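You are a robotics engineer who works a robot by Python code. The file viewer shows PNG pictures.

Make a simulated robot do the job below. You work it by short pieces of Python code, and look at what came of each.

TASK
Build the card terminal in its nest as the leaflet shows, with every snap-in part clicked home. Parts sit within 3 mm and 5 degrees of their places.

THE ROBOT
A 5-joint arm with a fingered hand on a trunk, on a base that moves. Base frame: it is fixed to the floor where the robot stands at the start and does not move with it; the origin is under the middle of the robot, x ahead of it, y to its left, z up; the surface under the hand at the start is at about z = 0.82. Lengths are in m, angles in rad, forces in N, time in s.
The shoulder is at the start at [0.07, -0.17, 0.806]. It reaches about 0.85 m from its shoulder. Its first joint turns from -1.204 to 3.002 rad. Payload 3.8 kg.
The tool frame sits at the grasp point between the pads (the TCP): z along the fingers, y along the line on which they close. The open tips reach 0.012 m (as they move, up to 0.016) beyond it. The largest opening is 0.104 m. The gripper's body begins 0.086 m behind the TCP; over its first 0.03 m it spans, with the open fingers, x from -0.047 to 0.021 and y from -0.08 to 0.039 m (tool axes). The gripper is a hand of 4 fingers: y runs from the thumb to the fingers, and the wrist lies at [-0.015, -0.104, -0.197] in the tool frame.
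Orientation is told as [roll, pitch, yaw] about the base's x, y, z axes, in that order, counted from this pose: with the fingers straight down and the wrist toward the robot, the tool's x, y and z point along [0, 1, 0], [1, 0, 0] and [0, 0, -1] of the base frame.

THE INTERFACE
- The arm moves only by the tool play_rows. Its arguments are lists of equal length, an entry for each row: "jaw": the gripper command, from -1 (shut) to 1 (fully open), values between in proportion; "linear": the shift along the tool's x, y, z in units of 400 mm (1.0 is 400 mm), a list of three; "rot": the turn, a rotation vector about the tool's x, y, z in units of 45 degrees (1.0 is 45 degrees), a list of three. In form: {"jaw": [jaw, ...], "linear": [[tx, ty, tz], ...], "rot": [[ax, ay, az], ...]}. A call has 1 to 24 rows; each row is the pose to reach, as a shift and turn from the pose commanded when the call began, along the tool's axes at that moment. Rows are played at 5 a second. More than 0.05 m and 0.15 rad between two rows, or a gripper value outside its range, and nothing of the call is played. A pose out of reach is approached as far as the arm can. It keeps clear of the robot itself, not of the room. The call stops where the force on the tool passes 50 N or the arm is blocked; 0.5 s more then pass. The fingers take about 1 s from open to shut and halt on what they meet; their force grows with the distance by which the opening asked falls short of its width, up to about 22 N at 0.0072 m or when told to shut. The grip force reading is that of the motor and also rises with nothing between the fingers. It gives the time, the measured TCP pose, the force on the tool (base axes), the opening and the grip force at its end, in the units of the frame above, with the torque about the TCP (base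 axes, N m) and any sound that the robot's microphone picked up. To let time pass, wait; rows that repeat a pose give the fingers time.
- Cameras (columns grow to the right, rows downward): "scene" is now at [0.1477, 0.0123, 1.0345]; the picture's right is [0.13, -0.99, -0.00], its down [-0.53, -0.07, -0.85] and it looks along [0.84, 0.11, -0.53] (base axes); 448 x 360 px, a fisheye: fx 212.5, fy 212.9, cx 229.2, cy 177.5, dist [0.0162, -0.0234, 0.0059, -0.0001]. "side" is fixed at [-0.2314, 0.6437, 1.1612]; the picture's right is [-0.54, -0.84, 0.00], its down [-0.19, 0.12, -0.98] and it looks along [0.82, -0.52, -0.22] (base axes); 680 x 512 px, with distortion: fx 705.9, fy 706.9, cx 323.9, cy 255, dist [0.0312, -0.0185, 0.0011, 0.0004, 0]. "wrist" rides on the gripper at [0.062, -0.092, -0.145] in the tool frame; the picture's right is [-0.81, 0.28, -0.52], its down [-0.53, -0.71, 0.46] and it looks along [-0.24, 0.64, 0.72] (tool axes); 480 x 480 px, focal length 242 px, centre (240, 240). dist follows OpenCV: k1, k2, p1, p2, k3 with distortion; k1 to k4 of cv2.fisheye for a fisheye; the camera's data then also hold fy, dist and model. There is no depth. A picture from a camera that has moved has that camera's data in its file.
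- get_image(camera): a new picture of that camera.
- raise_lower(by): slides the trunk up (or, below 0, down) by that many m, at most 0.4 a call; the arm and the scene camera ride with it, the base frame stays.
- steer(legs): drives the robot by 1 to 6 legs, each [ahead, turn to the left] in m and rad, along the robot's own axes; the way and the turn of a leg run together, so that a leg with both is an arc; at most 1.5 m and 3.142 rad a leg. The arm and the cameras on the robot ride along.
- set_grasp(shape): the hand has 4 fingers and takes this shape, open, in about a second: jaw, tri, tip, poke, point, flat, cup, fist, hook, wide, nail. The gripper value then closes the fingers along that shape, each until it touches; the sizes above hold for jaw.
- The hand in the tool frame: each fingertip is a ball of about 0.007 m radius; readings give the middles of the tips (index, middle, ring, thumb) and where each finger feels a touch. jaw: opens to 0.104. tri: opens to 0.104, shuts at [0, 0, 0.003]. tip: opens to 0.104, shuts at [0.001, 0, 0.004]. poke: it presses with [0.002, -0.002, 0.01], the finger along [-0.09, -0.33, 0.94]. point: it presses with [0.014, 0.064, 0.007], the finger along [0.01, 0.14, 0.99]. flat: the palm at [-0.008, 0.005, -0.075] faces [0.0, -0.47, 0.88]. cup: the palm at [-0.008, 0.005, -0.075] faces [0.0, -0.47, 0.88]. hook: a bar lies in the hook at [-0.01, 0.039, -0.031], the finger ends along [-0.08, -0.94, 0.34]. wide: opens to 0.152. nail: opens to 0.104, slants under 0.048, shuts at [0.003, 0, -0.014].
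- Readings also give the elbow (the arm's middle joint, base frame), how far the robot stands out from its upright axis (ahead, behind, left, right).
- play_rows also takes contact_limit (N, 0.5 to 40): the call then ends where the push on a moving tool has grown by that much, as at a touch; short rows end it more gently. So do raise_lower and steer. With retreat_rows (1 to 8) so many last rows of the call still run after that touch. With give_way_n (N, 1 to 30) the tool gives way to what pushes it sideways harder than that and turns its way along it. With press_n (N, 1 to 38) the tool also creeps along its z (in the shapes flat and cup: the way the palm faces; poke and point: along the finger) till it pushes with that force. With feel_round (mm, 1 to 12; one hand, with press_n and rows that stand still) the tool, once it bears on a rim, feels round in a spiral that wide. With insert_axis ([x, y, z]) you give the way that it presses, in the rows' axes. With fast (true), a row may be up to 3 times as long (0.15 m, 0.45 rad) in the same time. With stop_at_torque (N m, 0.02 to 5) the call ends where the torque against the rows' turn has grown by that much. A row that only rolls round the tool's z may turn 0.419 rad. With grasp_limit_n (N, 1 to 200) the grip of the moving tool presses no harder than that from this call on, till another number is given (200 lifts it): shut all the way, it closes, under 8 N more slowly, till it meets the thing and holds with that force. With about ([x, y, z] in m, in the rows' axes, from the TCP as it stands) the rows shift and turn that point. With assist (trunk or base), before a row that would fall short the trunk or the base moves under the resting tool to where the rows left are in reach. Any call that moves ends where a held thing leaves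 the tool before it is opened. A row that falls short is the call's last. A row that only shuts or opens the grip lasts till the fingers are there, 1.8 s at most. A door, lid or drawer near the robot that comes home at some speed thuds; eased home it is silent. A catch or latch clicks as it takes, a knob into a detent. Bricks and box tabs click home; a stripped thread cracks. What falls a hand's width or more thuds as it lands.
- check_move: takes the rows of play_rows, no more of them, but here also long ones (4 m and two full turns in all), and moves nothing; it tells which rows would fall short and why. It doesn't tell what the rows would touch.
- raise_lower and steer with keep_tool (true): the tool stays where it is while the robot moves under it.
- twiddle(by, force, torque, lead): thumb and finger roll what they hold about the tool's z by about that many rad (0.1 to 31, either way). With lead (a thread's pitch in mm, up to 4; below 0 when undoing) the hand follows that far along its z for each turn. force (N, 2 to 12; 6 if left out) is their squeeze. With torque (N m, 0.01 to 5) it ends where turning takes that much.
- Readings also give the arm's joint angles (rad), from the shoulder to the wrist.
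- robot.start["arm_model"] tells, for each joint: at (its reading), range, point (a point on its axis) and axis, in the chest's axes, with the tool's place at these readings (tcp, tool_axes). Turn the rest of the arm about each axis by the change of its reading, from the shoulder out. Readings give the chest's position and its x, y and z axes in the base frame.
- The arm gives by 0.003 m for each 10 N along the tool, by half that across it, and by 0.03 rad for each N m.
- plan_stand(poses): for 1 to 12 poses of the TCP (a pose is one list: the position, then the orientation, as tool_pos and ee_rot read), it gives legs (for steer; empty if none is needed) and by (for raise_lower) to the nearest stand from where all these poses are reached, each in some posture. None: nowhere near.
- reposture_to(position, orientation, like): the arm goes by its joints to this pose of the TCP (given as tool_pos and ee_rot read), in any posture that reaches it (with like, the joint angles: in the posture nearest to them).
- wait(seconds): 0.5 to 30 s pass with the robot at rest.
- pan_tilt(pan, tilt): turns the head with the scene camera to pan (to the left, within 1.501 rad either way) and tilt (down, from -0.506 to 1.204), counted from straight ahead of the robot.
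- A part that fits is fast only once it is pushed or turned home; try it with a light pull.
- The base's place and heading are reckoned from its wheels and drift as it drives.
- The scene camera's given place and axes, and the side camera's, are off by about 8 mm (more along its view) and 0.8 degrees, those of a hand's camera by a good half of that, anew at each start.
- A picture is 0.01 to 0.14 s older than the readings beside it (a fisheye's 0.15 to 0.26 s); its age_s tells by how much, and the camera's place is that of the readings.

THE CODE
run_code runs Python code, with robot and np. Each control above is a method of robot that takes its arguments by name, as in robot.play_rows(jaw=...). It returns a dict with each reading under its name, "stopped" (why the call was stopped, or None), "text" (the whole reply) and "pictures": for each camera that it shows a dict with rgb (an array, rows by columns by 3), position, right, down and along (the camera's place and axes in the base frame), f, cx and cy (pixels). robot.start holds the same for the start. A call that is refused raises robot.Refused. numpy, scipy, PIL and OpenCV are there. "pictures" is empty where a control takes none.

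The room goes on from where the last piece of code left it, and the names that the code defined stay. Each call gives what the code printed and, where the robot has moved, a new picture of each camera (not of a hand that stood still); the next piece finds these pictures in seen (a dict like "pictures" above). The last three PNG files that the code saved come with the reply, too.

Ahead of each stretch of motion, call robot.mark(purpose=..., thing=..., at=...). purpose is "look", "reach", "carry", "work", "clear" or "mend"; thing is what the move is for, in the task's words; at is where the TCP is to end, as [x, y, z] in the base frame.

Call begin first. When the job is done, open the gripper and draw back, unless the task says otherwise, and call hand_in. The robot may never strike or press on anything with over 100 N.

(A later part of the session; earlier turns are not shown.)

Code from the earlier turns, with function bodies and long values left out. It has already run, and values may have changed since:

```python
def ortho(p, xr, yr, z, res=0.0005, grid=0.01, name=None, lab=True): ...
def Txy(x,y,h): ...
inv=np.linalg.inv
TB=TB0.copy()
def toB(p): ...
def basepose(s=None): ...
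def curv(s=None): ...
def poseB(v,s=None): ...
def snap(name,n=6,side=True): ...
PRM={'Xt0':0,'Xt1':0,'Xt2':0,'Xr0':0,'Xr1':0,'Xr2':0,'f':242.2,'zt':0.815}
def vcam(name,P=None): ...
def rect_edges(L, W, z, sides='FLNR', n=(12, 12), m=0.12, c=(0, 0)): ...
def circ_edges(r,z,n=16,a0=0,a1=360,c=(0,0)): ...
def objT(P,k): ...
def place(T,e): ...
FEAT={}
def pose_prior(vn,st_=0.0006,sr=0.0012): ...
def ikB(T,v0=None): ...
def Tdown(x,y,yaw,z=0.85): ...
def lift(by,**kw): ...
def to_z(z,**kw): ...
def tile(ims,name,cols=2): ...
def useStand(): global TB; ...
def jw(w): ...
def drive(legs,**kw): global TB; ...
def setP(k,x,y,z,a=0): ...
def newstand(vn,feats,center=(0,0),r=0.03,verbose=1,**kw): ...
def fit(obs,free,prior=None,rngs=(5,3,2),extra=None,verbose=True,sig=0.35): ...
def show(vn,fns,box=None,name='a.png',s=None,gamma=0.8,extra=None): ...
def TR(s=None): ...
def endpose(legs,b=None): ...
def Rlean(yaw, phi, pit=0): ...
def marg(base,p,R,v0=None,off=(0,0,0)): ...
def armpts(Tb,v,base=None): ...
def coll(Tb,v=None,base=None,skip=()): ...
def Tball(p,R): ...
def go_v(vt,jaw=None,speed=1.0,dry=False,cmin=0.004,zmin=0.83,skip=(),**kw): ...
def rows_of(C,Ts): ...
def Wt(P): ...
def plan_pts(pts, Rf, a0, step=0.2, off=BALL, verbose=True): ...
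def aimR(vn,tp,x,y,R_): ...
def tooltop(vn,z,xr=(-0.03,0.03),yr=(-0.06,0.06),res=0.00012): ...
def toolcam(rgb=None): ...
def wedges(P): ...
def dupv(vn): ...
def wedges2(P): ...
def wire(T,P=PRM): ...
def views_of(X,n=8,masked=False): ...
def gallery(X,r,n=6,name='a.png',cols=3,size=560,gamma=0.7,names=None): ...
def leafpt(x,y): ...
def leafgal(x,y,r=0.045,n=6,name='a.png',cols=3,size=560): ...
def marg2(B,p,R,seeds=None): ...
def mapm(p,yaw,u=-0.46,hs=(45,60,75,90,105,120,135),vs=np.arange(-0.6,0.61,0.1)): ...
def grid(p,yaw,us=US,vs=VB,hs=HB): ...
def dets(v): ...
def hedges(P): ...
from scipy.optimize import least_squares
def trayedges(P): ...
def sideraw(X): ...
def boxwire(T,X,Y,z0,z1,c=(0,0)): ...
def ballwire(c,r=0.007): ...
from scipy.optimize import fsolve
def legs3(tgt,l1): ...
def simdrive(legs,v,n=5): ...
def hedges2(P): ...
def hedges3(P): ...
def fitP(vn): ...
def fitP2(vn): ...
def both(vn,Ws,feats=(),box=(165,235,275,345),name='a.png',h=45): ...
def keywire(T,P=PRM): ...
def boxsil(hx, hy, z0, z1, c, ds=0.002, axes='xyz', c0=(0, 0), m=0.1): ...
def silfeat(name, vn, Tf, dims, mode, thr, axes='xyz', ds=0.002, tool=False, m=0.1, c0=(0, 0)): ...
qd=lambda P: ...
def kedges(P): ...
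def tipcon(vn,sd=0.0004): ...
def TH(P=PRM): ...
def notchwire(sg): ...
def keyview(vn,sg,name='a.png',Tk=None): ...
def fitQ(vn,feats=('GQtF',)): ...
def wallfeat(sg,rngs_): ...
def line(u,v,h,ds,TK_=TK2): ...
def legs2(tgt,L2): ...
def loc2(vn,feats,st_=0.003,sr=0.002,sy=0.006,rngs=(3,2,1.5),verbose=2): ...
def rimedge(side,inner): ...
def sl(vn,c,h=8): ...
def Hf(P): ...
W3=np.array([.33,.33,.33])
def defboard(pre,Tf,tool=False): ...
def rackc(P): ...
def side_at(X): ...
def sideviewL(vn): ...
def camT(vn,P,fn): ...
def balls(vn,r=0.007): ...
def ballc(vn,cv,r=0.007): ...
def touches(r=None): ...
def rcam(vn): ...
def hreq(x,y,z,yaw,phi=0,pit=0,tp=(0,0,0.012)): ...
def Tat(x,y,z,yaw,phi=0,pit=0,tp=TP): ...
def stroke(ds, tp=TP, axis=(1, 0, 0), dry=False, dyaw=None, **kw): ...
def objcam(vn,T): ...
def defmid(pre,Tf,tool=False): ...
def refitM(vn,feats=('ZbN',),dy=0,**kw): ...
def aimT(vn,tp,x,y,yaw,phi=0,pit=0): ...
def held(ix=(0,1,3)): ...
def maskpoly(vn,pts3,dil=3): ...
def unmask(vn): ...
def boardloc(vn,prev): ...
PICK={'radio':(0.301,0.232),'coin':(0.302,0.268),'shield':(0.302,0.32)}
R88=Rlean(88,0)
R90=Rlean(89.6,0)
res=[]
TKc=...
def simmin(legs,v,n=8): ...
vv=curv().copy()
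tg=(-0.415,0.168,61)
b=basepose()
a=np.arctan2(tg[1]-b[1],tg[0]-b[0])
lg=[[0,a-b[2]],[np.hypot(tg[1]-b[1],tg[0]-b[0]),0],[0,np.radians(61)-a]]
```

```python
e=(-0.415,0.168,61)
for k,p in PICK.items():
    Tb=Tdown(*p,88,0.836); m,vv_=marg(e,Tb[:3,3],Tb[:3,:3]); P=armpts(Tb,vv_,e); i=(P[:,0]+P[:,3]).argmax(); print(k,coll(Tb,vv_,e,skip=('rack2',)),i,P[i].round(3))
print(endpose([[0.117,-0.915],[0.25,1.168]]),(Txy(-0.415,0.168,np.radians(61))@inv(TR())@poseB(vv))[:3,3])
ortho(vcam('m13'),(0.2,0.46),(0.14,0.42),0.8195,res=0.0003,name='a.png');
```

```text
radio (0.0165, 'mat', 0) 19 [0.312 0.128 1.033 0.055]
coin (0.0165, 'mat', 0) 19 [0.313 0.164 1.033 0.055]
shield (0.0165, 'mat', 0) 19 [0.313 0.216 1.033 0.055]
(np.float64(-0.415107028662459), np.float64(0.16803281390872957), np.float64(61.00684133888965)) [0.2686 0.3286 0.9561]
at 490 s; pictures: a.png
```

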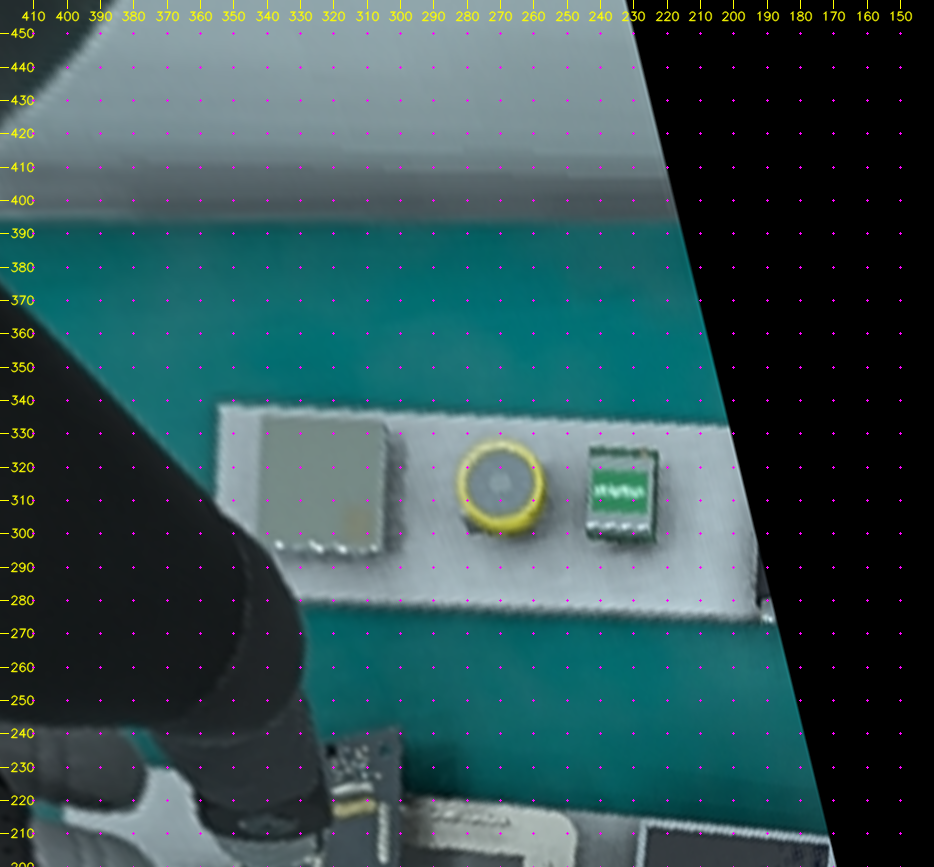

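```python
robot.mark(purpose='reach',thing='shield can',at=list(toB([0.302,0.32,0.88])))
lift(1.225-curv()[5])
drive([[0.117,-0.915]])
b=basepose(); print(b[:2],np.degrees(b[2]))
x=least_squares(lambda x:(np.array(endpose([[x[0],x[1]]]))-np.array(tg))*[1,1,0.004],[0.25,1.16]).x; print(x,endpose([list(x)]),simmin([list(x)],curv()))
```

```text
t 491.6 stop None | tcp [-27.    3.5 955. ] rpy [ 0.23 -0.06 91.12] | F [-0.2, -0.5, -0.2] M [0.01, -0.03, 0.01] | w 0.0 gf 14.5 | base [-730.2   19.9] 46.5 chest 1.2227
odometry [-622.1972   57.6424] -7.660969264775802 commanded -624.2927205206639 59.02115347671641 -5.929305771251248
t 494.5 stop None | tcp [-208.8 -510.8  957.2] rpy [ 0.17 -0.06 38.69] | F [-0.8, -0.4, 0.4] M [0.03, 0.02, -0.01] | w 0.0 gf 14.5 | base [-622.2   57.6] -6.17 chest 1.2228
[-0.6222  0.0576] -6.173425921316705
[0.2489 1.1769] (np.float64(-0.4140582823789252), np.float64(0.16619433683243906), np.float64(61.260738025545834)) ((0.0164, 'wall', 19), np.float64(0.9), [[-0.1, -0.45], [0.21, -0.05]])
at 494 s; pictures: scene, wrist, side
```

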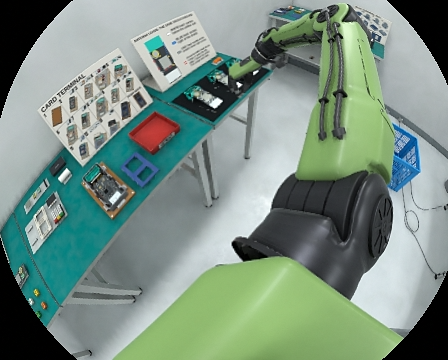

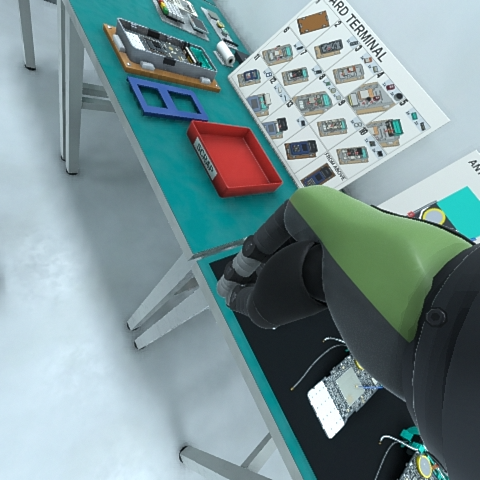

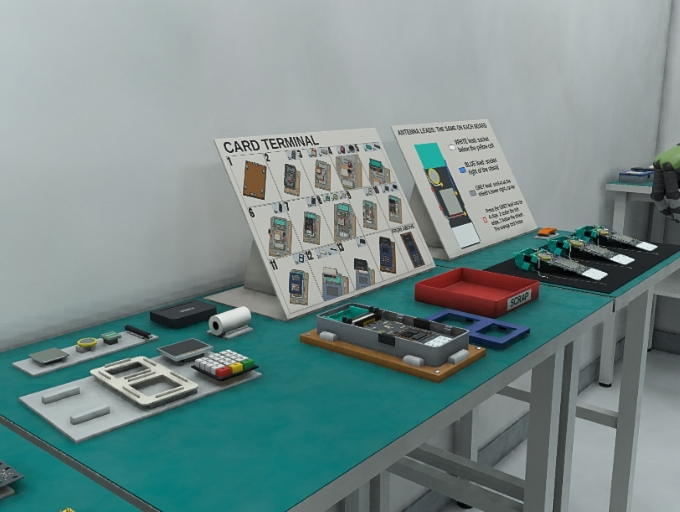

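```python
snap('n1',n=3); simdrive([list(x)],curv(),10)
```

```text
[-0.597  0.056  0.57 ] hand [-0.12  -0.46   0.957] (0.1373, 'mat', 0) corners [[-0.29, -0.25], [-0.87, -0.26], [-0.3, 0.37]]
[-0.573  0.058  7.313] hand [-0.038 -0.398  0.957] (0.1128, 'tray', 0) corners [[-0.24, -0.21], [-0.8, -0.28], [-0.31, 0.4]]
[-0.548  0.063 14.057] hand [ 0.036 -0.328  0.957] (0.1103, 'tray', 0) corners [[-0.18, -0.16], [-0.74, -0.3], [-0.33, 0.44]]
[-0.524  0.07  20.8  ] hand [ 0.102 -0.249  0.957] (0.111, 'tray', 0) corners [[-0.13, -0.11], [-0.67, -0.32], [-0.35, 0.47]]
[-0.502  0.08  27.544] hand [ 0.158 -0.163  0.957] (0.0686, 'leaflet', 6) corners [[-0.09, -0.05], [-0.6, -0.32], [-0.38, 0.49]]
[-0.48   0.093 34.287] hand [ 0.203 -0.071  0.957] (0.0312, 'leaflet', 6) corners [[-0.06, 0.01], [-0.53, -0.32], [-0.41, 0.52]]
[-0.461  0.108 41.03 ] hand [0.237 0.026 0.957] (0.0111, 'leaflet', 7) corners [[-0.03, 0.07], [-0.46, -0.3], [-0.44, 0.54]]
[-0.443  0.126 47.774] hand [0.26  0.125 0.957] (0.0348, 'leaflet', 19) corners [[-0.01, 0.14], [-0.4, -0.28], [-0.47, 0.56]]
[-0.427  0.145 54.517] hand [0.271 0.227 0.957] (0.0267, 'wall', 19) corners [[-0.0, 0.21], [-0.33, -0.26], [-0.5, 0.57]]
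[-0.414  0.166 61.261] hand [0.269 0.33  0.957] (0.0164, 'wall', 19) corners [[0.0, 0.28], [-0.27, -0.22], [-0.54, 0.58]]
at 494 s; pictures: none, as the robot has not moved
```

```python
lift(0.06)
print(min((coll(Txy(*(lambda e:(e[0],e[1],np.radians(e[2])))(endpose([[x[0]*s,x[1]*s]])))@inv(TR())@poseB(curv()),curv(),endpose([[x[0]*s,x[1]*s]]))) for s in np.linspace(0.4,0.82,15)))
drive([list(x)])
snap('n2',n=4); sideviewL('n2');
```

```text
t 495.8 stop None | tcp [-210.1 -510.5 1014.8] rpy [ 0.29 -0.17 38.69] | F [0.6, -0.5, -0.3] M [0.0, 0.0, -0.04] | w 0.0 gf 14.1 | base [-623.5   57.8] -6.13 chest 1.2815
(0.0409, 'leaflet', 7)
odometry [-411.8168  167.7708] 62.443712737433785 commanded -415.4275314447017 166.49616487219546 61.30654901395996
t 499.2 stop None | tcp [ 273.5  325.7 1015.4] rpy [  0.23  -0.17 105.58] | F [-0.5, 0.1, -0.2] M [0.02, 0.0, 0.01] | w 0.0 gf 13.9 | base [-411.8  167.8] 60.81 chest 1.2806
at 499 s; pictures: scene, wrist, side
```

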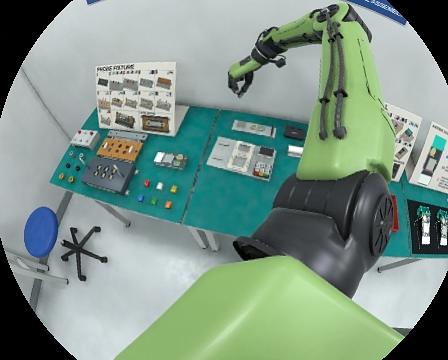

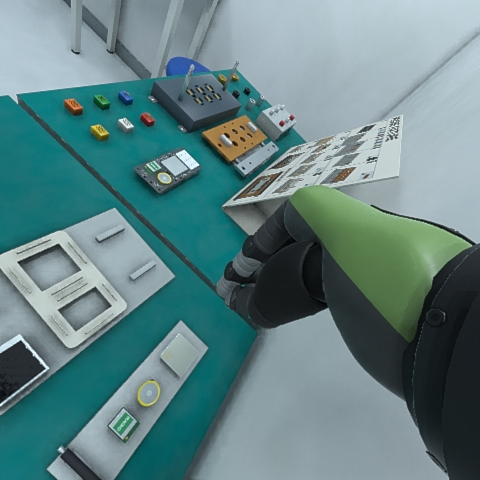

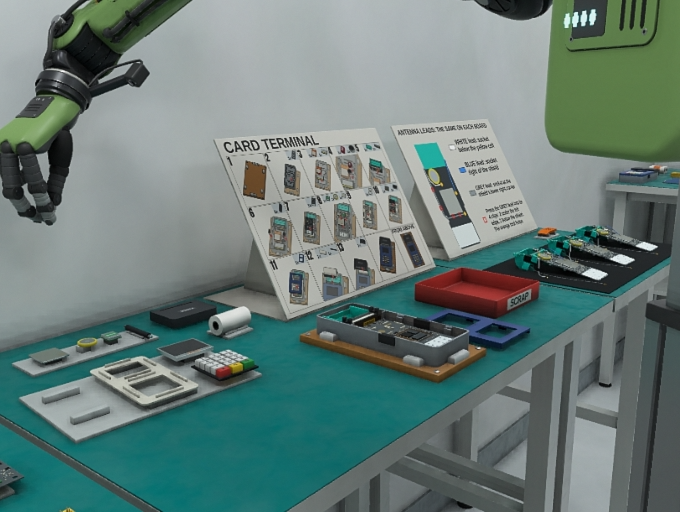

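```python
setP('Y',0.303,0.263,0.8224,-2); PRM.update({'YL':0.055,'YW':0.182})
for s in 'FLNR':
    FEAT['Yt'+s]=((lambda P,s=s: place(objT(P,'Y'),rect_edges(P['YL'],P['YW'],0,s,n=(12,36),m=0.04 if s in 'FN' else 0.1))),np.array([1.0,0,0]),8)
    FEAT['Yb'+s]=((lambda P,s=s: place(objT(P,'Y'),rect_edges(P['YL'],P['YW'],-0.003,s,n=(12,36),m=0.04 if s in 'FN' else 0.1))),np.array([1.0,0,0]),8)
# shield 'U': frame at the top centre; coin 'O'; radio 'A'
setP('U',0.304,0.320,0.833,-2); PRM.update({'UL':0.037,'UW':0.035,'UT':0.002})
setP('O',0.304,0.268,0.834,0); PRM.update({'OR':0.012,'Ori':0.0095,'OT':0.003})
setP('A',0.302,0.231,0.834,-2); PRM.update({'AL':0.026,'AW':0.020,'AT':0.003,'Al':0.012,'Aw':0.0165,'Alx':0.0})
def defsmall(pre,k,Tf,tool=False):
    ex=('tool',) if tool else ()
    if k=='U':
        for s in 'FLNR':
            FEAT[pre+'t'+s]=((lambda P,s=s: place(Tf(P),rect_edges(P['UL'],P['UW'],0,s,n=(12,12)))),'any',4)+ex
            FEAT[pre+'b'+s]=((lambda P,s=s: place(Tf(P),rect_edges(P['UL'],P['UW'],-P['UT'],s,n=(12,12)))),'any',4)+ex
    if k=='O':
        FEAT[pre+'in']=((lambda P: place(Tf(P),circ_edges(P['Ori'],0,24))),np.array([-.5,-.5,1.0]),6)+ex
        FEAT[pre+'out']=((lambda P: place(Tf(P),circ_edges(P['OR'],-0.0008,24))),np.array([.5,.5,-1.0]),6)+ex
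    if k=='A':
        FEAT[pre+'lab']=((lambda P: place(Tf(P),rect_edges(P['Al'],P['Aw'],0,n=(5,7),c=(P['Alx'],0)))),np.array([-1.0,0.3,-0.3]),6)+ex
        for s in 'FLNR':
            FEAT[pre+'b'+s]=((lambda P,s=s: place(Tf(P),rect_edges(P['AL'],P['AW'],-P['AT']+0.0005,s,n=(8,7)))),-W3,6)+ex
for k in 'UOA': defsmall(k,k,lambda P,k=k: objT(P,k))
fs=['YtF','YtL','YbN','YtR','UtF','UtL','UtR','UtN','Oin','Alab','AbF','AbN','AbL','AbR']
a=show('m13',fs,(235,330,310,480),None,8); b=show('m14',fs,(295,305,370,480),None,7); tile([a,b],'a.png',2); show('m13r',fs+['YbL'],(90,195,290,280),'b.png',8);
```

```text
at 499 s; pictures: a.png, b.png
```

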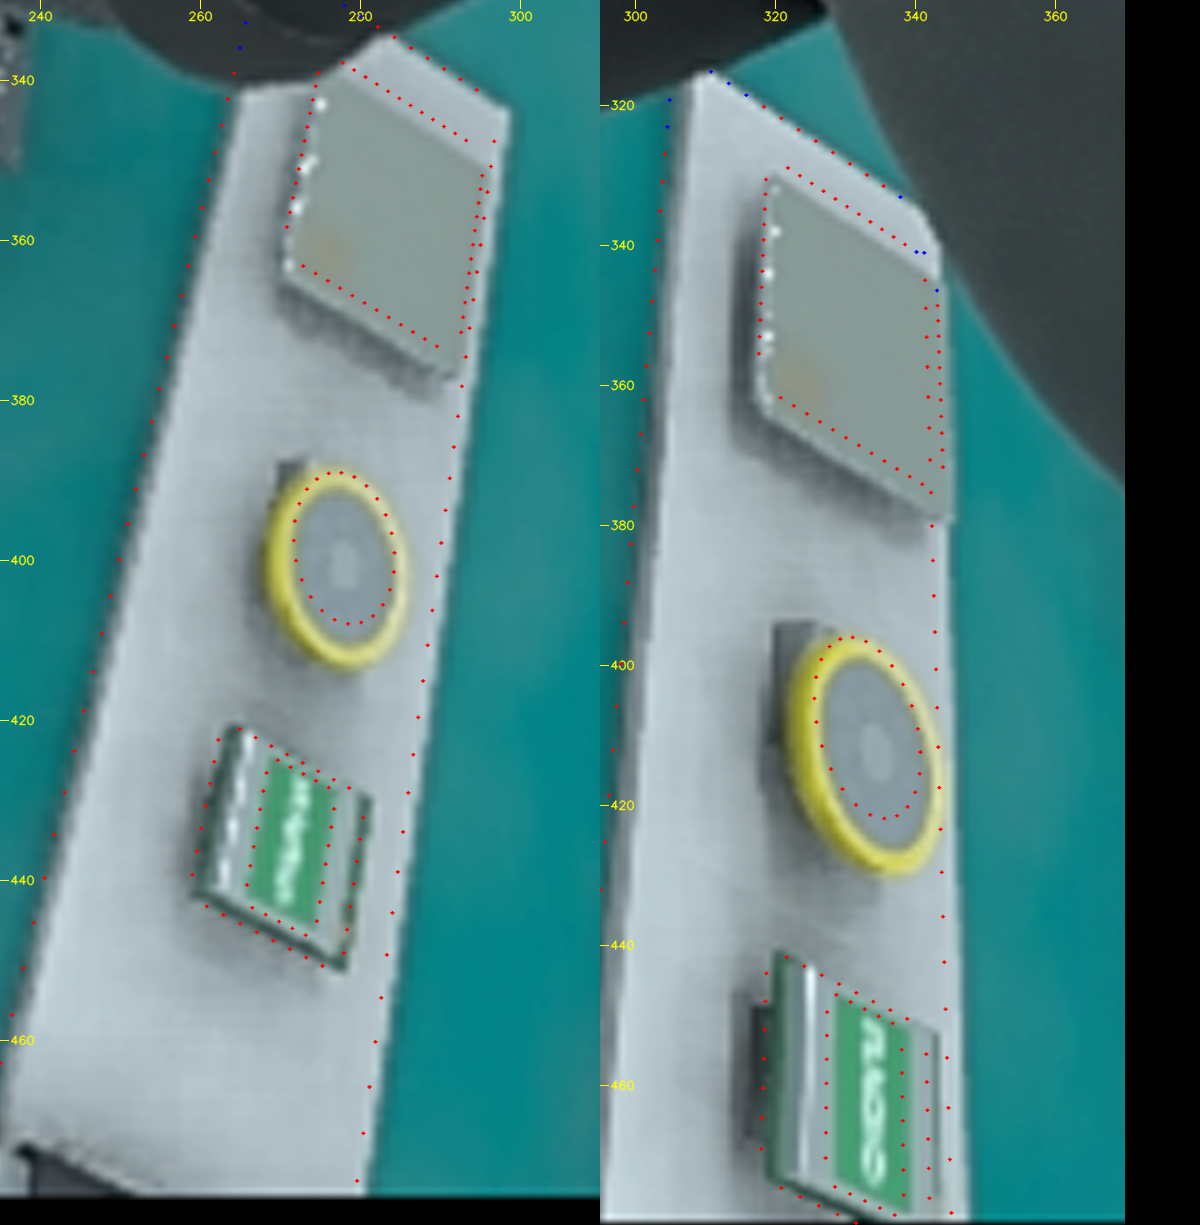

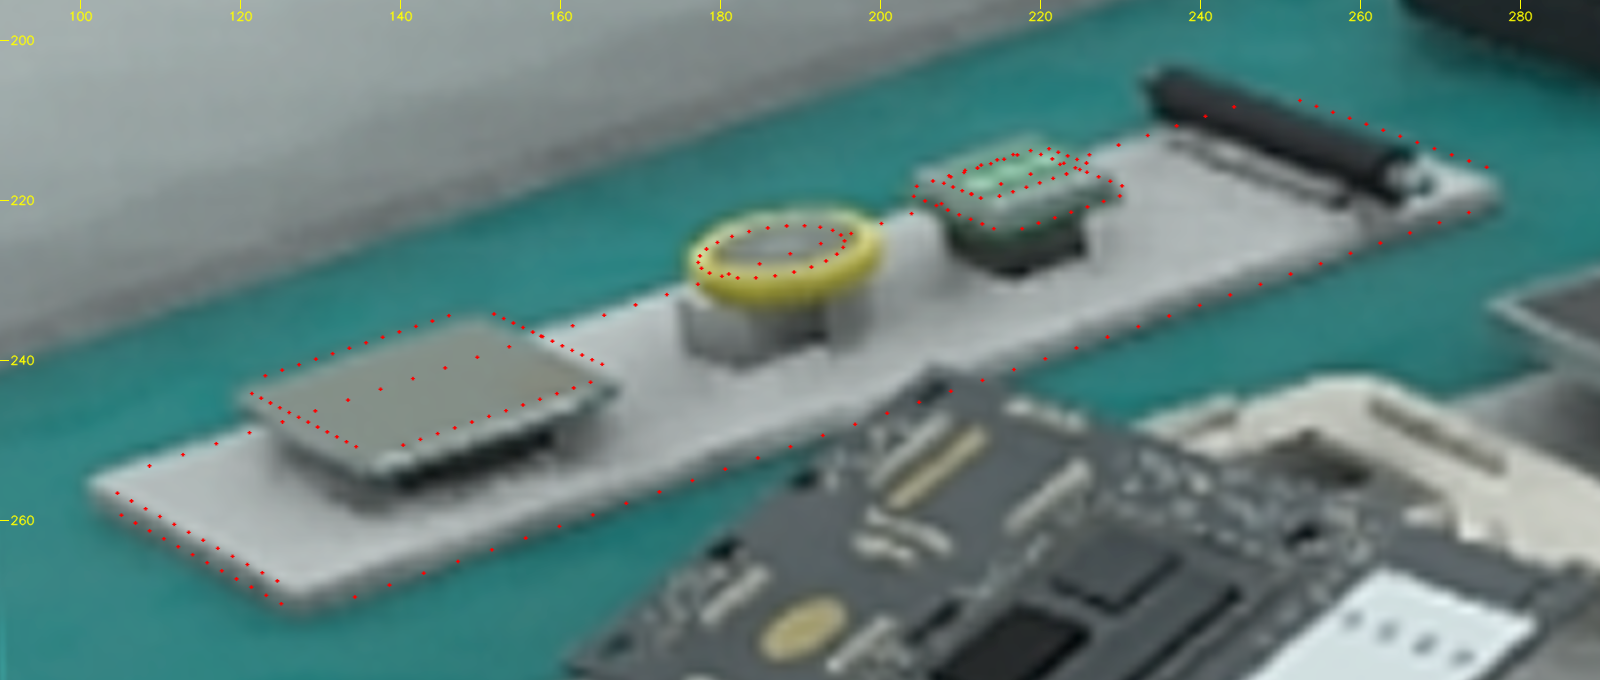

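```python
PRM['Uy']-=0.0015; PRM['Oy']-=0.002; PRM['Ux']+=0.0005
old=['m1','m2','m13','m14','m15','m16','m3']
FEAT['UtL']=(FEAT['UtL'][0],-W3,4); FEAT['UtF']=(FEAT['UtF'][0],np.array([1.0,0,0]),4)
obs=[(v_,f) for v_ in old for f in ['YtF','YtL','YbN','UtL','Oin','Alab']]+[('m13r',f) for f in ['YbN','YbL','Oin']]
fit(obs,['Yx','Yy','Ya','YL','Ox','Oy','Oz','Ori','Ax','Ay','Az','Aa','Al','Aw','Uy'],rngs=(3,2,1.5),verbose=False)
print({k:round(PRM[k]*1000,1) for k in ['Yx','Yy','YL','Ox','Oy','Oz','Ori','Ax','Ay','Az','Al','Aw','Uy']},np.degrees([PRM['Ya'],PRM['Aa']]))
newstand('n2',['YtF','YtL','YbN','ZtL','ZtF','ZbN','Oin','Alab'],center=(0.25,0.3),verbose=2); useStand()
show('n2',['YtF','YtL','YbN','ZtL','ZtF','ZbN','Oin','Alab','UtF','UtL','UtR','UtN'],(0,200,240,480),'a.png',5)
v=ikB(inv(TB)@Tdown(PRM['Ux'],PRM['Uy'],88,0.88)); print(v.round(2),curv().round(2)); go_v(v,dry=True);
```

```text
{'Yx': np.float64(305.0), 'Yy': np.float64(262.3), 'YL': np.float64(55.7), 'Ox': np.float64(303.8), 'Oy': np.float64(265.0), 'Oz': np.float64(834.6), 'Ori': np.float64(9.4), 'Ax': np.float64(301.6), 'Ay': np.float64(231.5), 'Az': np.float64(834.7), 'Al': np.float64(11.8), 'Aw': np.float64(16.1), 'Uy': np.float64(317.7)} [-2.401  -1.6518]
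coarse 30.794889267930042 [-4.  4.  0.] 0.5
n2:YtF 31/36 0.05 | n2:YtL 12/12 0.07 | n2:YbN 35/36 0.28 | n2:ZtL 30/30 0.07 | n2:ZtF 27/30 0.55 | n2:ZbN 15/30 0.80 | n2:Oin 24/24 0.30 | n2:Alab 24/24 0.41
n2.t0=0.00(0.80)  n2.t1=-0.00(0.80)  n2.t2=-0.85(0.32)  n2.r0=-0.04(0.08)  n2.r1=-0.09(0.08)  n2.r2=0.00(0.09)  S13x=0.01(1.02)  S13y=-0.28(1.01)  S13h=0.09(0.10)
base [-409.2  168.6] 60.4
[-0.86  1.98  1.16  0.72  1.6   1.16] [-0.85  2.02  1.14  0.92  1.4   1.28]
rows 3 z min 0.9996 max 1.0103 end 0.9996 (0.0117, 'wall', 19) every row is in reach
at 499 s; pictures: scene, wrist, side, a.png
```

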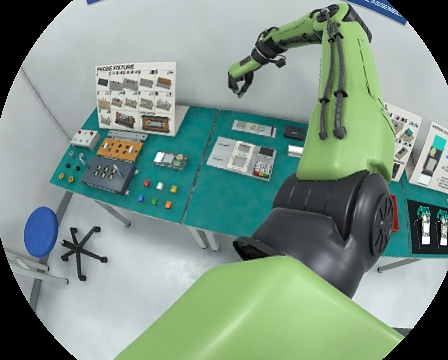

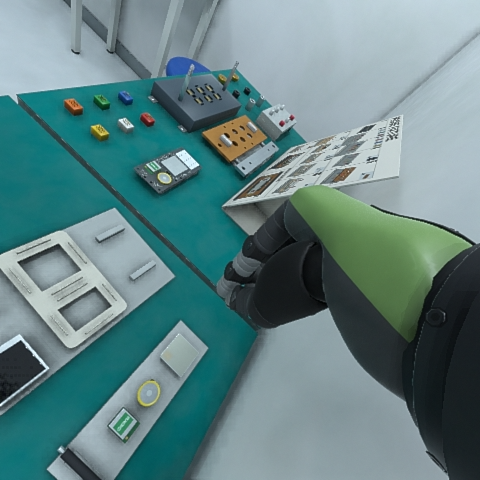

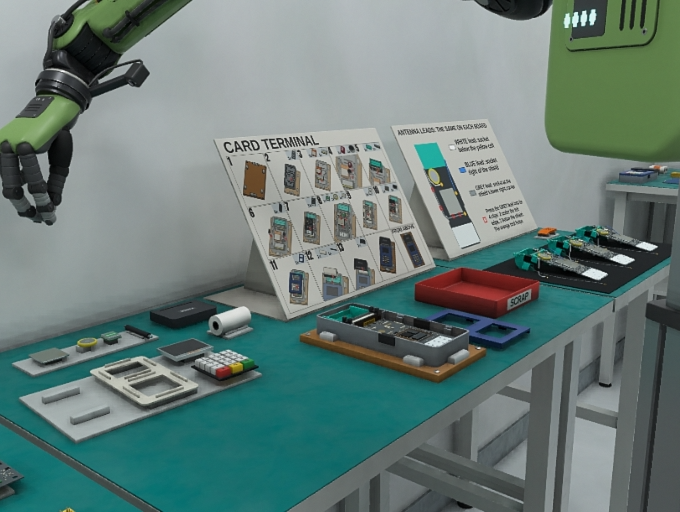

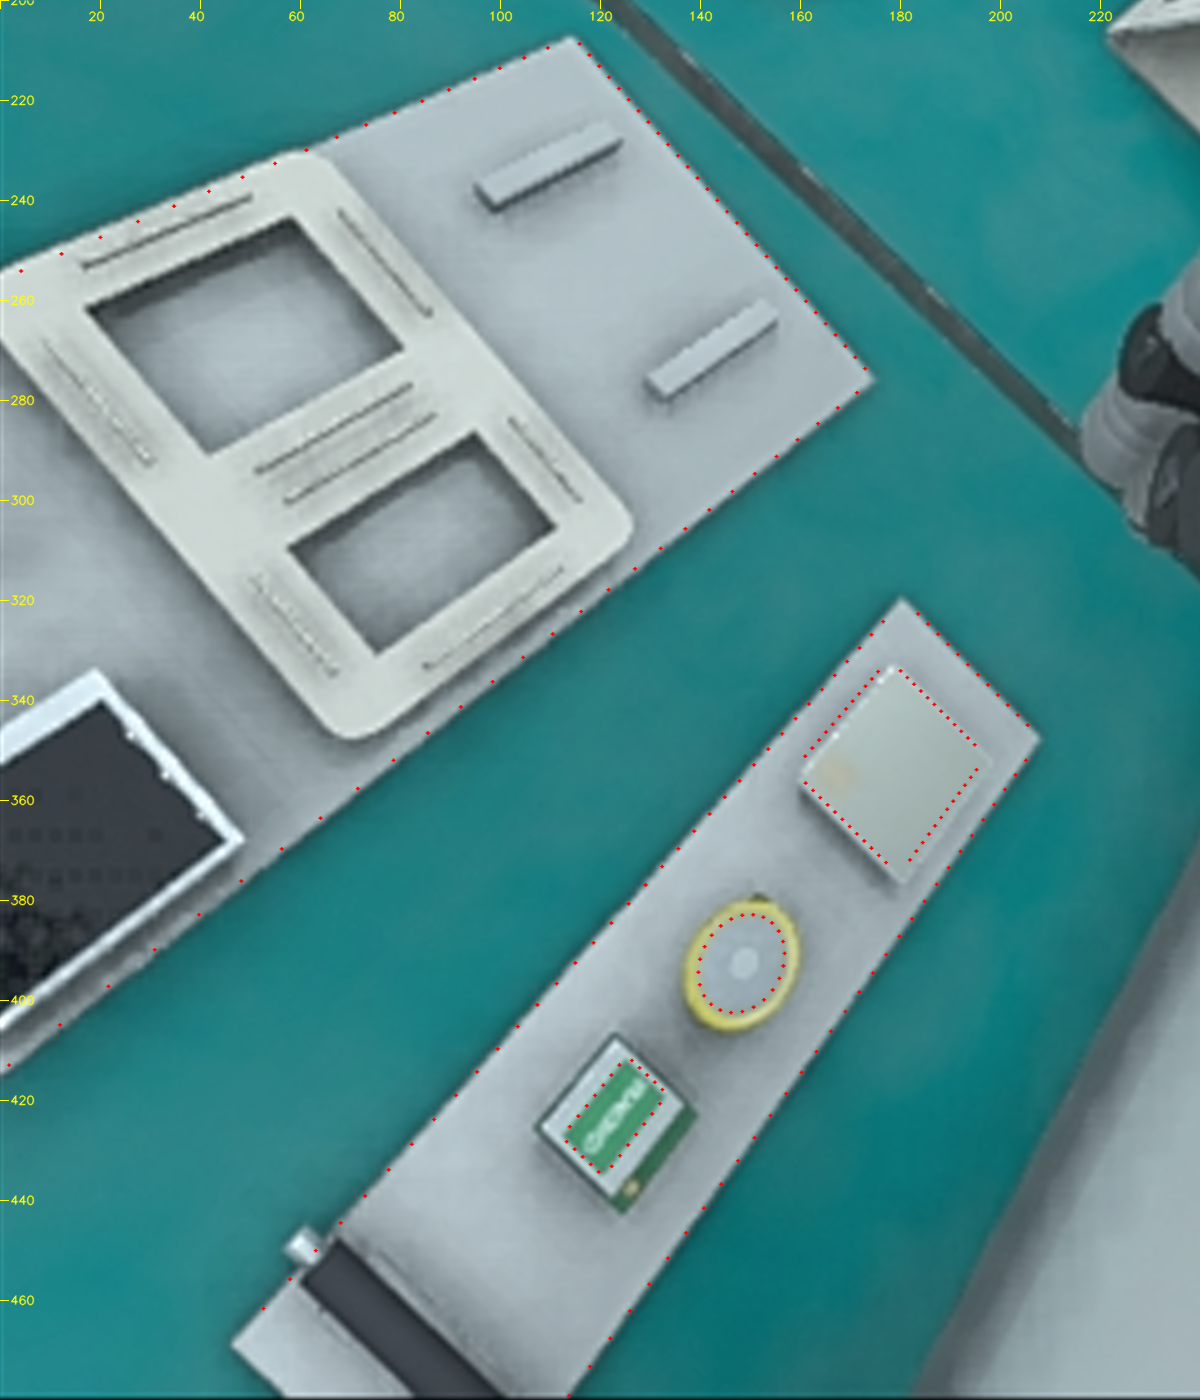

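```python
go_v(v,jaw=jw(0.041),cmin=0.004)
to_z(0.872)
snap('n3',n=5); sideviewL('n3')
pr=pose_prior('n3',0.003,0.003)
fit([('n3',f) for f in ['YtF','YtL','YbN','Oin','Alab']],list(pr),pr,rngs=(4,3,2,1.5),verbose=2)
show('n3',['YtF','YtL','YbN','Oin','Alab','UtF','UtL','UtR','UtN'],(60,240,290,480),'a.png',6.5); show('n3r',['Oin','UtF','UtL','UtR','UtN'],(90,160,290,280),'b.png',8);
```

```text
rows 3 z min 0.9996 max 1.0103 end 0.9996 (0.0117, 'wall', 19) every row is in reach
t 500.3 stop None | tcp [306.  317.6 998.9] rpy [-0.11  0.17 87.87] | F [0.2, 0.2, 0.2] M [0.03, 0.02, 0.0] | w 0.0398 gf 0.0 | base [-409.1  169.9] 60.34 chest 1.2807
   >> joints allow a turn about the tool's z of: [0.0, 0.0]
t 502.3 stop None | tcp [305.9 316.7 873.2] rpy [ 0.    0.11 87.93] | F [0.9, 0.1, 0.2] M [0.01, 0.0, -0.01] | w 0.0398 gf 0.1 | base [-409.2  170. ] 60.32 chest 1.1532
n3:YtF 17/36 0.07 | n3:YtL 12/12 0.05 | n3:YbN 31/36 0.10 | n3:Oin 24/24 0.92 | n3:Alab 24/24 0.22
n3.t0=-0.10(0.18)  n3.t1=1.07(0.14)  n3.t2=-1.16(0.29)  n3.r0=-0.02(0.14)  n3.r1=-0.02(0.15)  n3.r2=0.02(0.09)
at 502 s; pictures: scene, wrist, side, a.png, b.png
```

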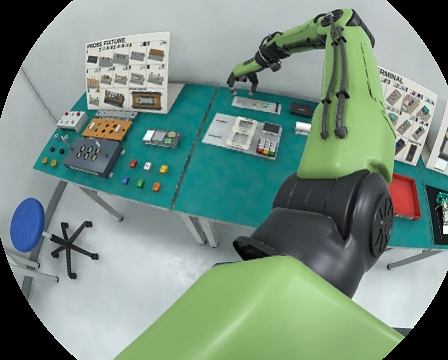

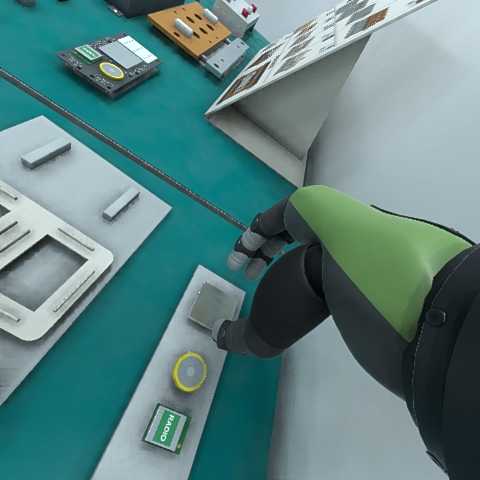

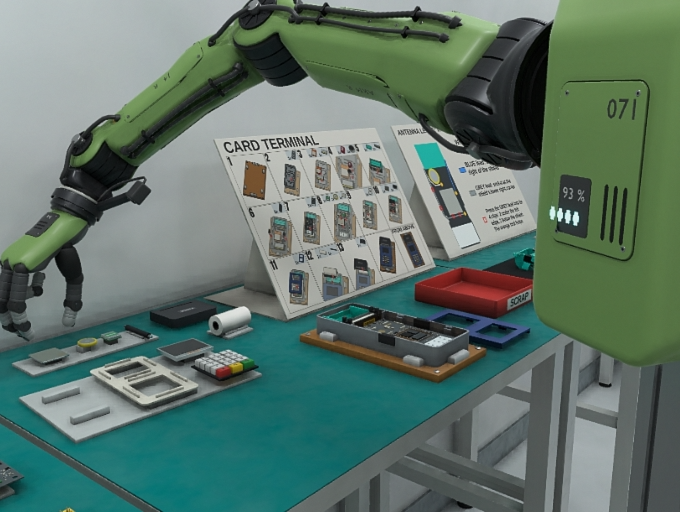

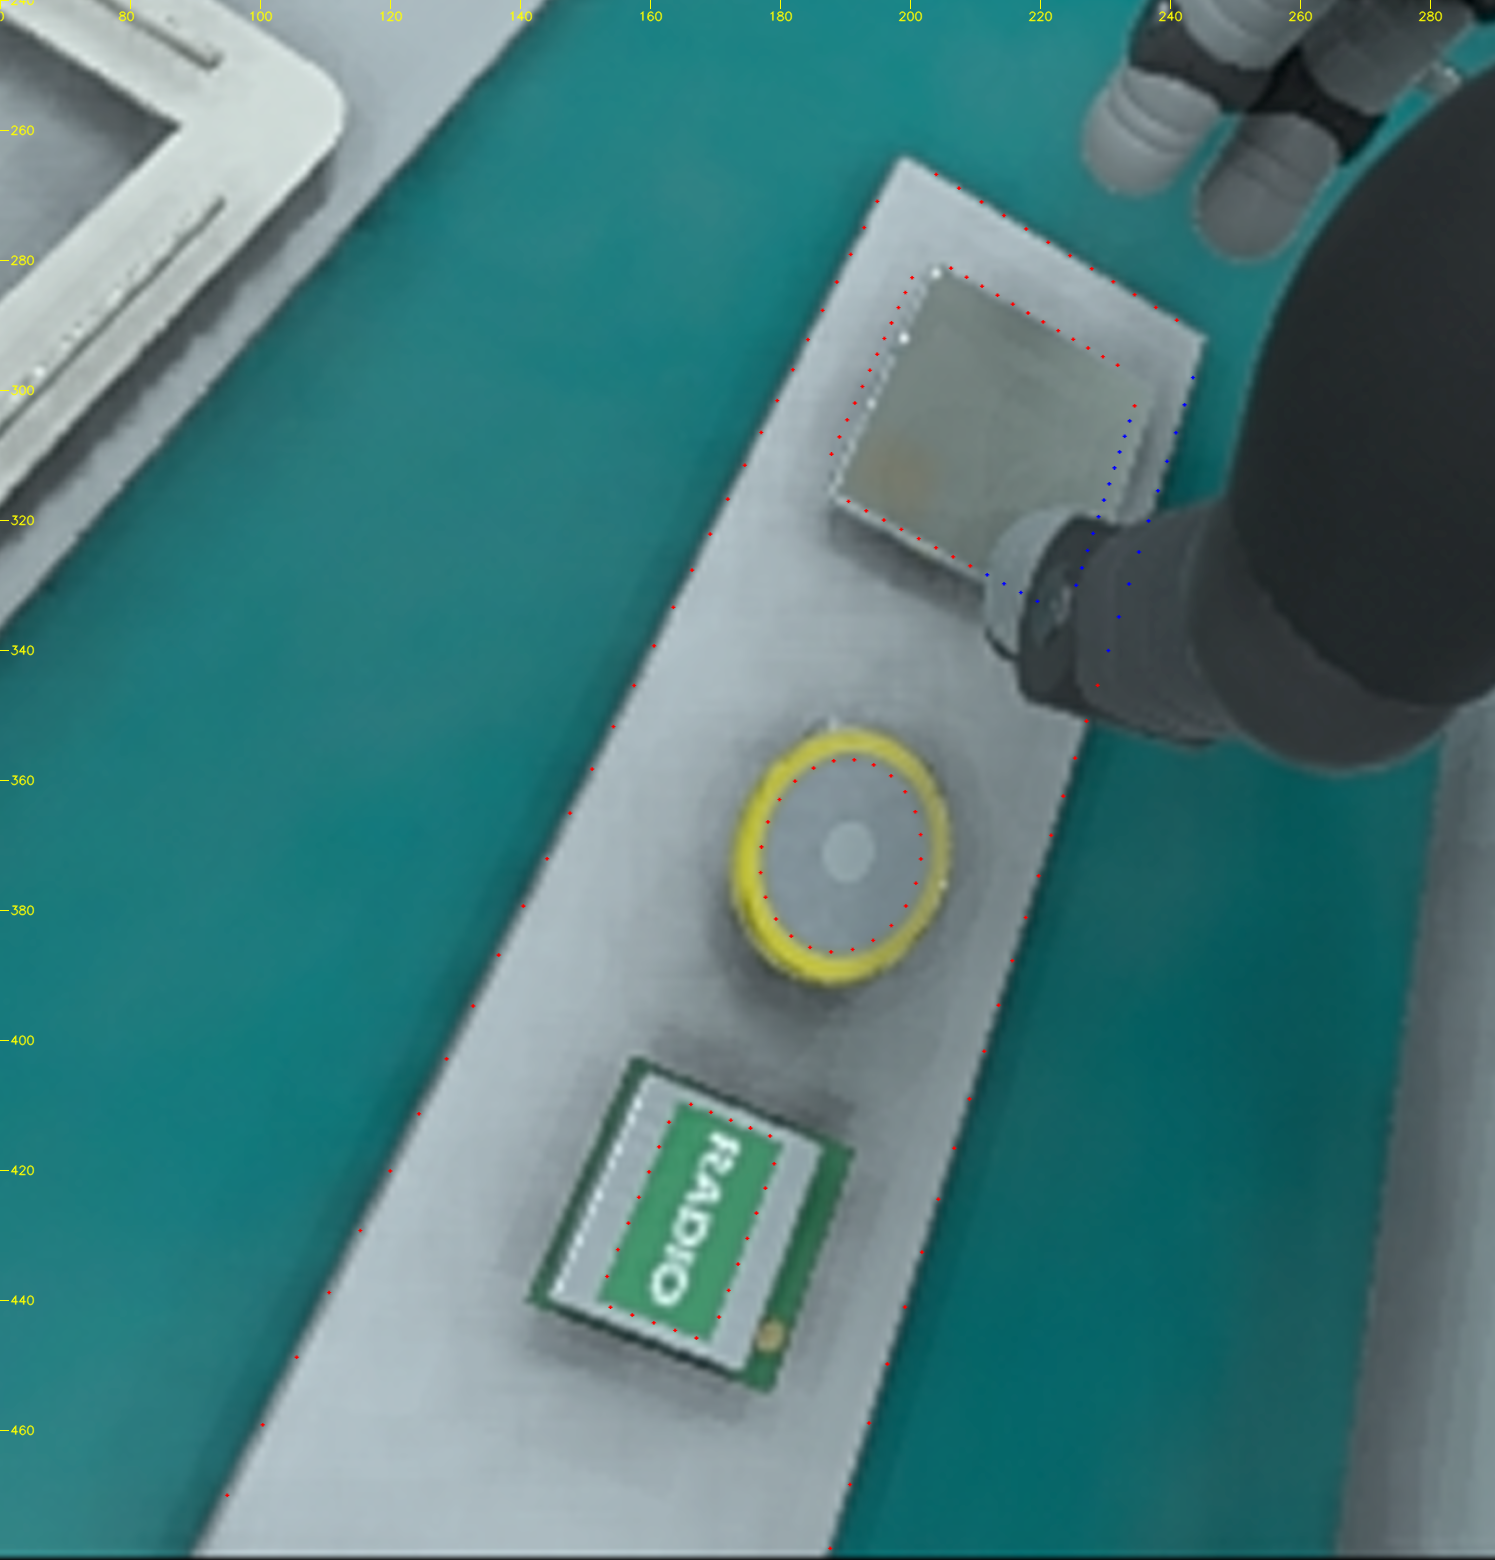

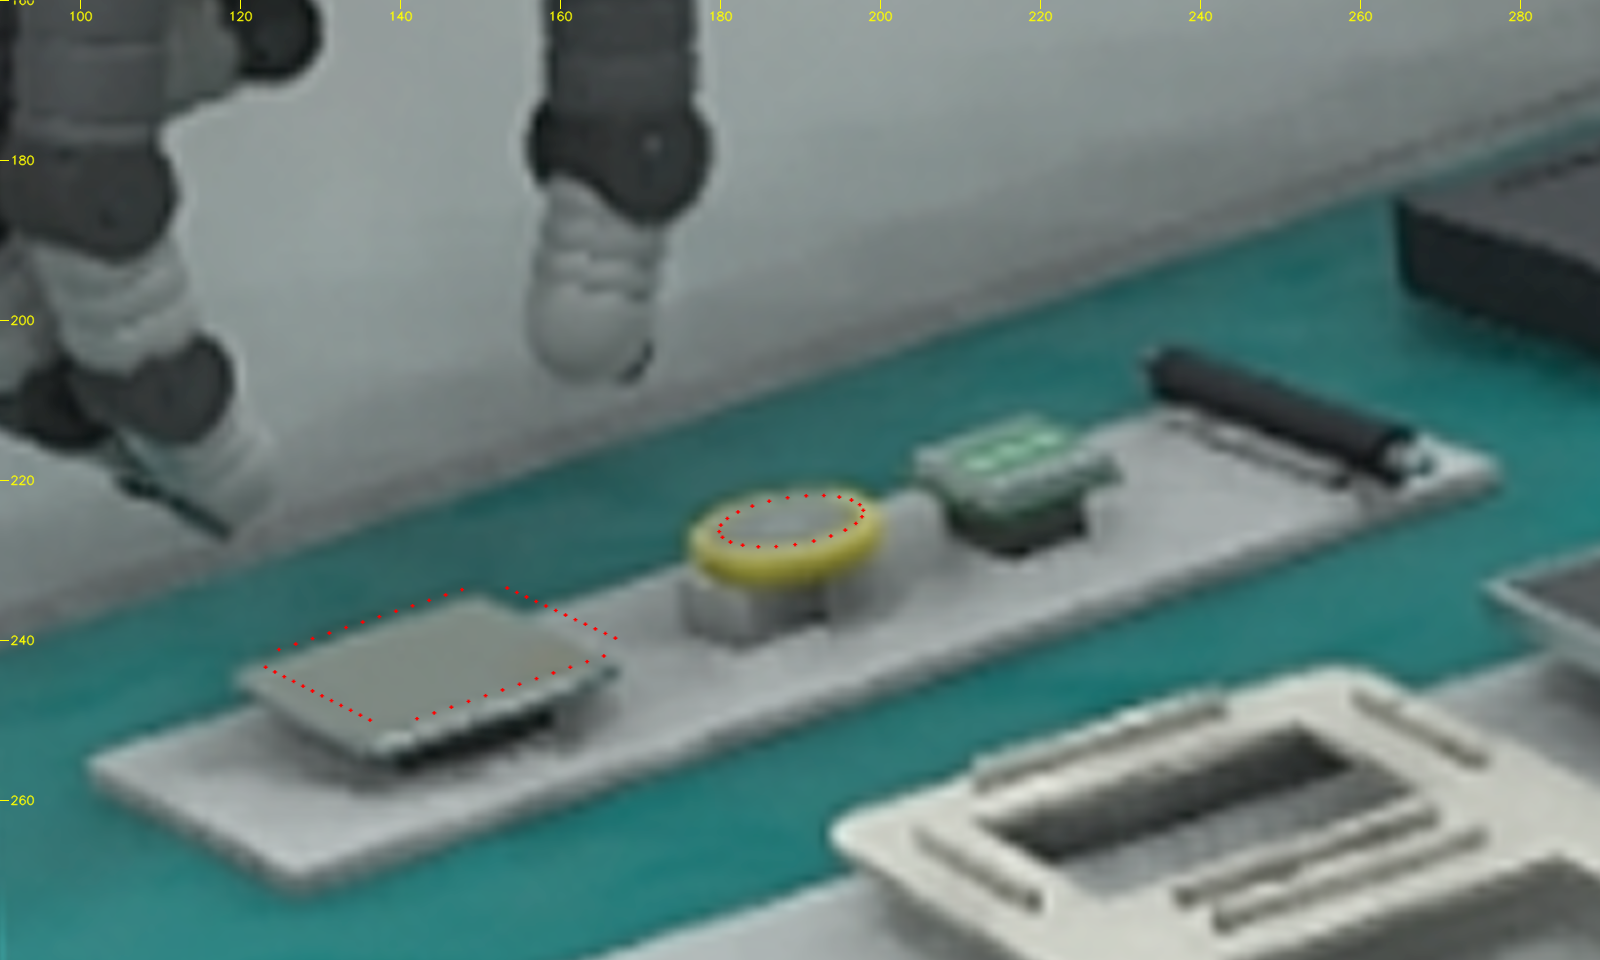

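```python
PRM.update({'Uz':0.831,'Ux':0.3055,'Uy':0.319,'UT':0.0015})
FEAT['UbR']=(FEAT['UbR'][0],W3,5); FEAT['UtFs']=(FEAT['UtF'][0],np.array([1.0,0,0]),6); FEAT['UtRs']=(FEAT['UtR'][0],-W3,5); FEAT['UbNs']=(FEAT['UbN'][0],W3,5); FEAT['UbLs']=(FEAT['UbL'][0],'any',5)
FEAT['UtNr']=(FEAT['UtN'][0],'ridge',3); FEAT['UtFd']=(FEAT['UtF'][0],-W3,4)
pr={**pose_prior('n3',0.002,0.002),**pose_prior('n2',0.002,0.002)}
obs=[(v_,f) for v_ in ['n2','n3'] for f in ['YtF','YtL','YbN','Oin','Alab','UtL','UbR']]+[(v_,f) for v_ in ['m13','m14','m15','m1'] for f in ['UtL','Oin','Alab','UtNr']]+[('m9',f) for f in ['UtL','UtFs','UtNr']]+[('m2',f) for f in ['UtL','UtFd','Oin']]+[('n3r',f) for f in ['UtFs','UtRs','UbNs','Oin','YbN','YbL']]
fit(obs,['Ux','Uy','Uz','Ua','UL','UW','Ox','Oy','Oz','Ori','Ax','Ay','Az','Aa','Al','Aw']+list(pr),pr,rngs=(3,2,1.5),verbose=True)
a=show('n3',['UtF','UtL','UtR','UtN','UbR'],(175,265,250,345),None,11); b=show('n3r',['UtF','UtL','UtR','UtN','UbN','UbL'],(105,210,180,280),None,11); tile([a,b],'a.png',2)
o=ortho(vcam('n3'),(0.275,0.335),(0.21,0.345),0.833,res=0.00009,name='b.png')
```

```text
n2:YtF 31/36 0.05 | n2:YtL 12/12 0.08 | n2:YbN 35/36 0.16 | n2:Oin 24/24 0.16 | n2:Alab 24/24 0.25 | n2:UtL 0/12 0.00 | n2:UbR 12/12 0.16 | n3:YtF 17/36 0.07 | n3:YtL 12/12 0.05 | n3:YbN 31/36 0.11 | n3:Oin 24/24 0.63 | n3:Alab 24/24 0.07 | n3:UtL 10/12 0.18 | n3:UbR 8/12 0.10 | m13:UtL 12/12 0.20 | m13:Oin 24/24 0.33 | m13:Alab 23/24 0.21 | m13:UtNr 12/12 0.14 | m14:UtL 12/12 0.53 | m14:Oin 24/24 0.45 | m14:Alab 23/24 0.70 | m14:UtNr 12/12 0.26 | m15:UtL 0/12 0.00 | m15:Oin 24/24 0.29 | m15:Alab 18/24 0.32 | m15:UtNr 12/12 0.47 | m1:UtL 0/12 0.00 | m1:Oin 24/24 0.52 | m1:Alab 24/24 0.25 | m1:UtNr 0/12 0.00 | m9:UtL 12/12 0.33 | m9:UtFs 4/12 1.50 | m9:UtNr 12/12 0.40 |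 m2:UtL 12/12 0.28 | m2:UtFd 12/12 0.17 | m2:Oin 24/24 0.34 | n3r:UtFs 12/12 0.18 | n3r:UtRs 7/12 0.91 | n3r:UbNs 12/12 0.46 | n3r:Oin 21/24 0.80 | n3r:YbN 29/36 0.96 | n3r:YbL 12/12 1.01
Ux=307.37(0.28)  Uy=318.18(0.12)  Uz=830.55(0.21)  Ua=-2.81(0.46)  UL=36.86(0.29)  UW=35.98(0.19)  Ox=304.17(0.15)  Oy=265.18(0.09)  Oz=834.18(0.16)  Ori=9.53(0.06)  Ax=301.68(0.15)  Ay=231.50(0.10)  Az=834.62(0.20)  Aa=-2.24(0.77)  Al=11.76(0.14)  Aw=15.81(0.13)
at 502 s; pictures: a.png, b.png
```

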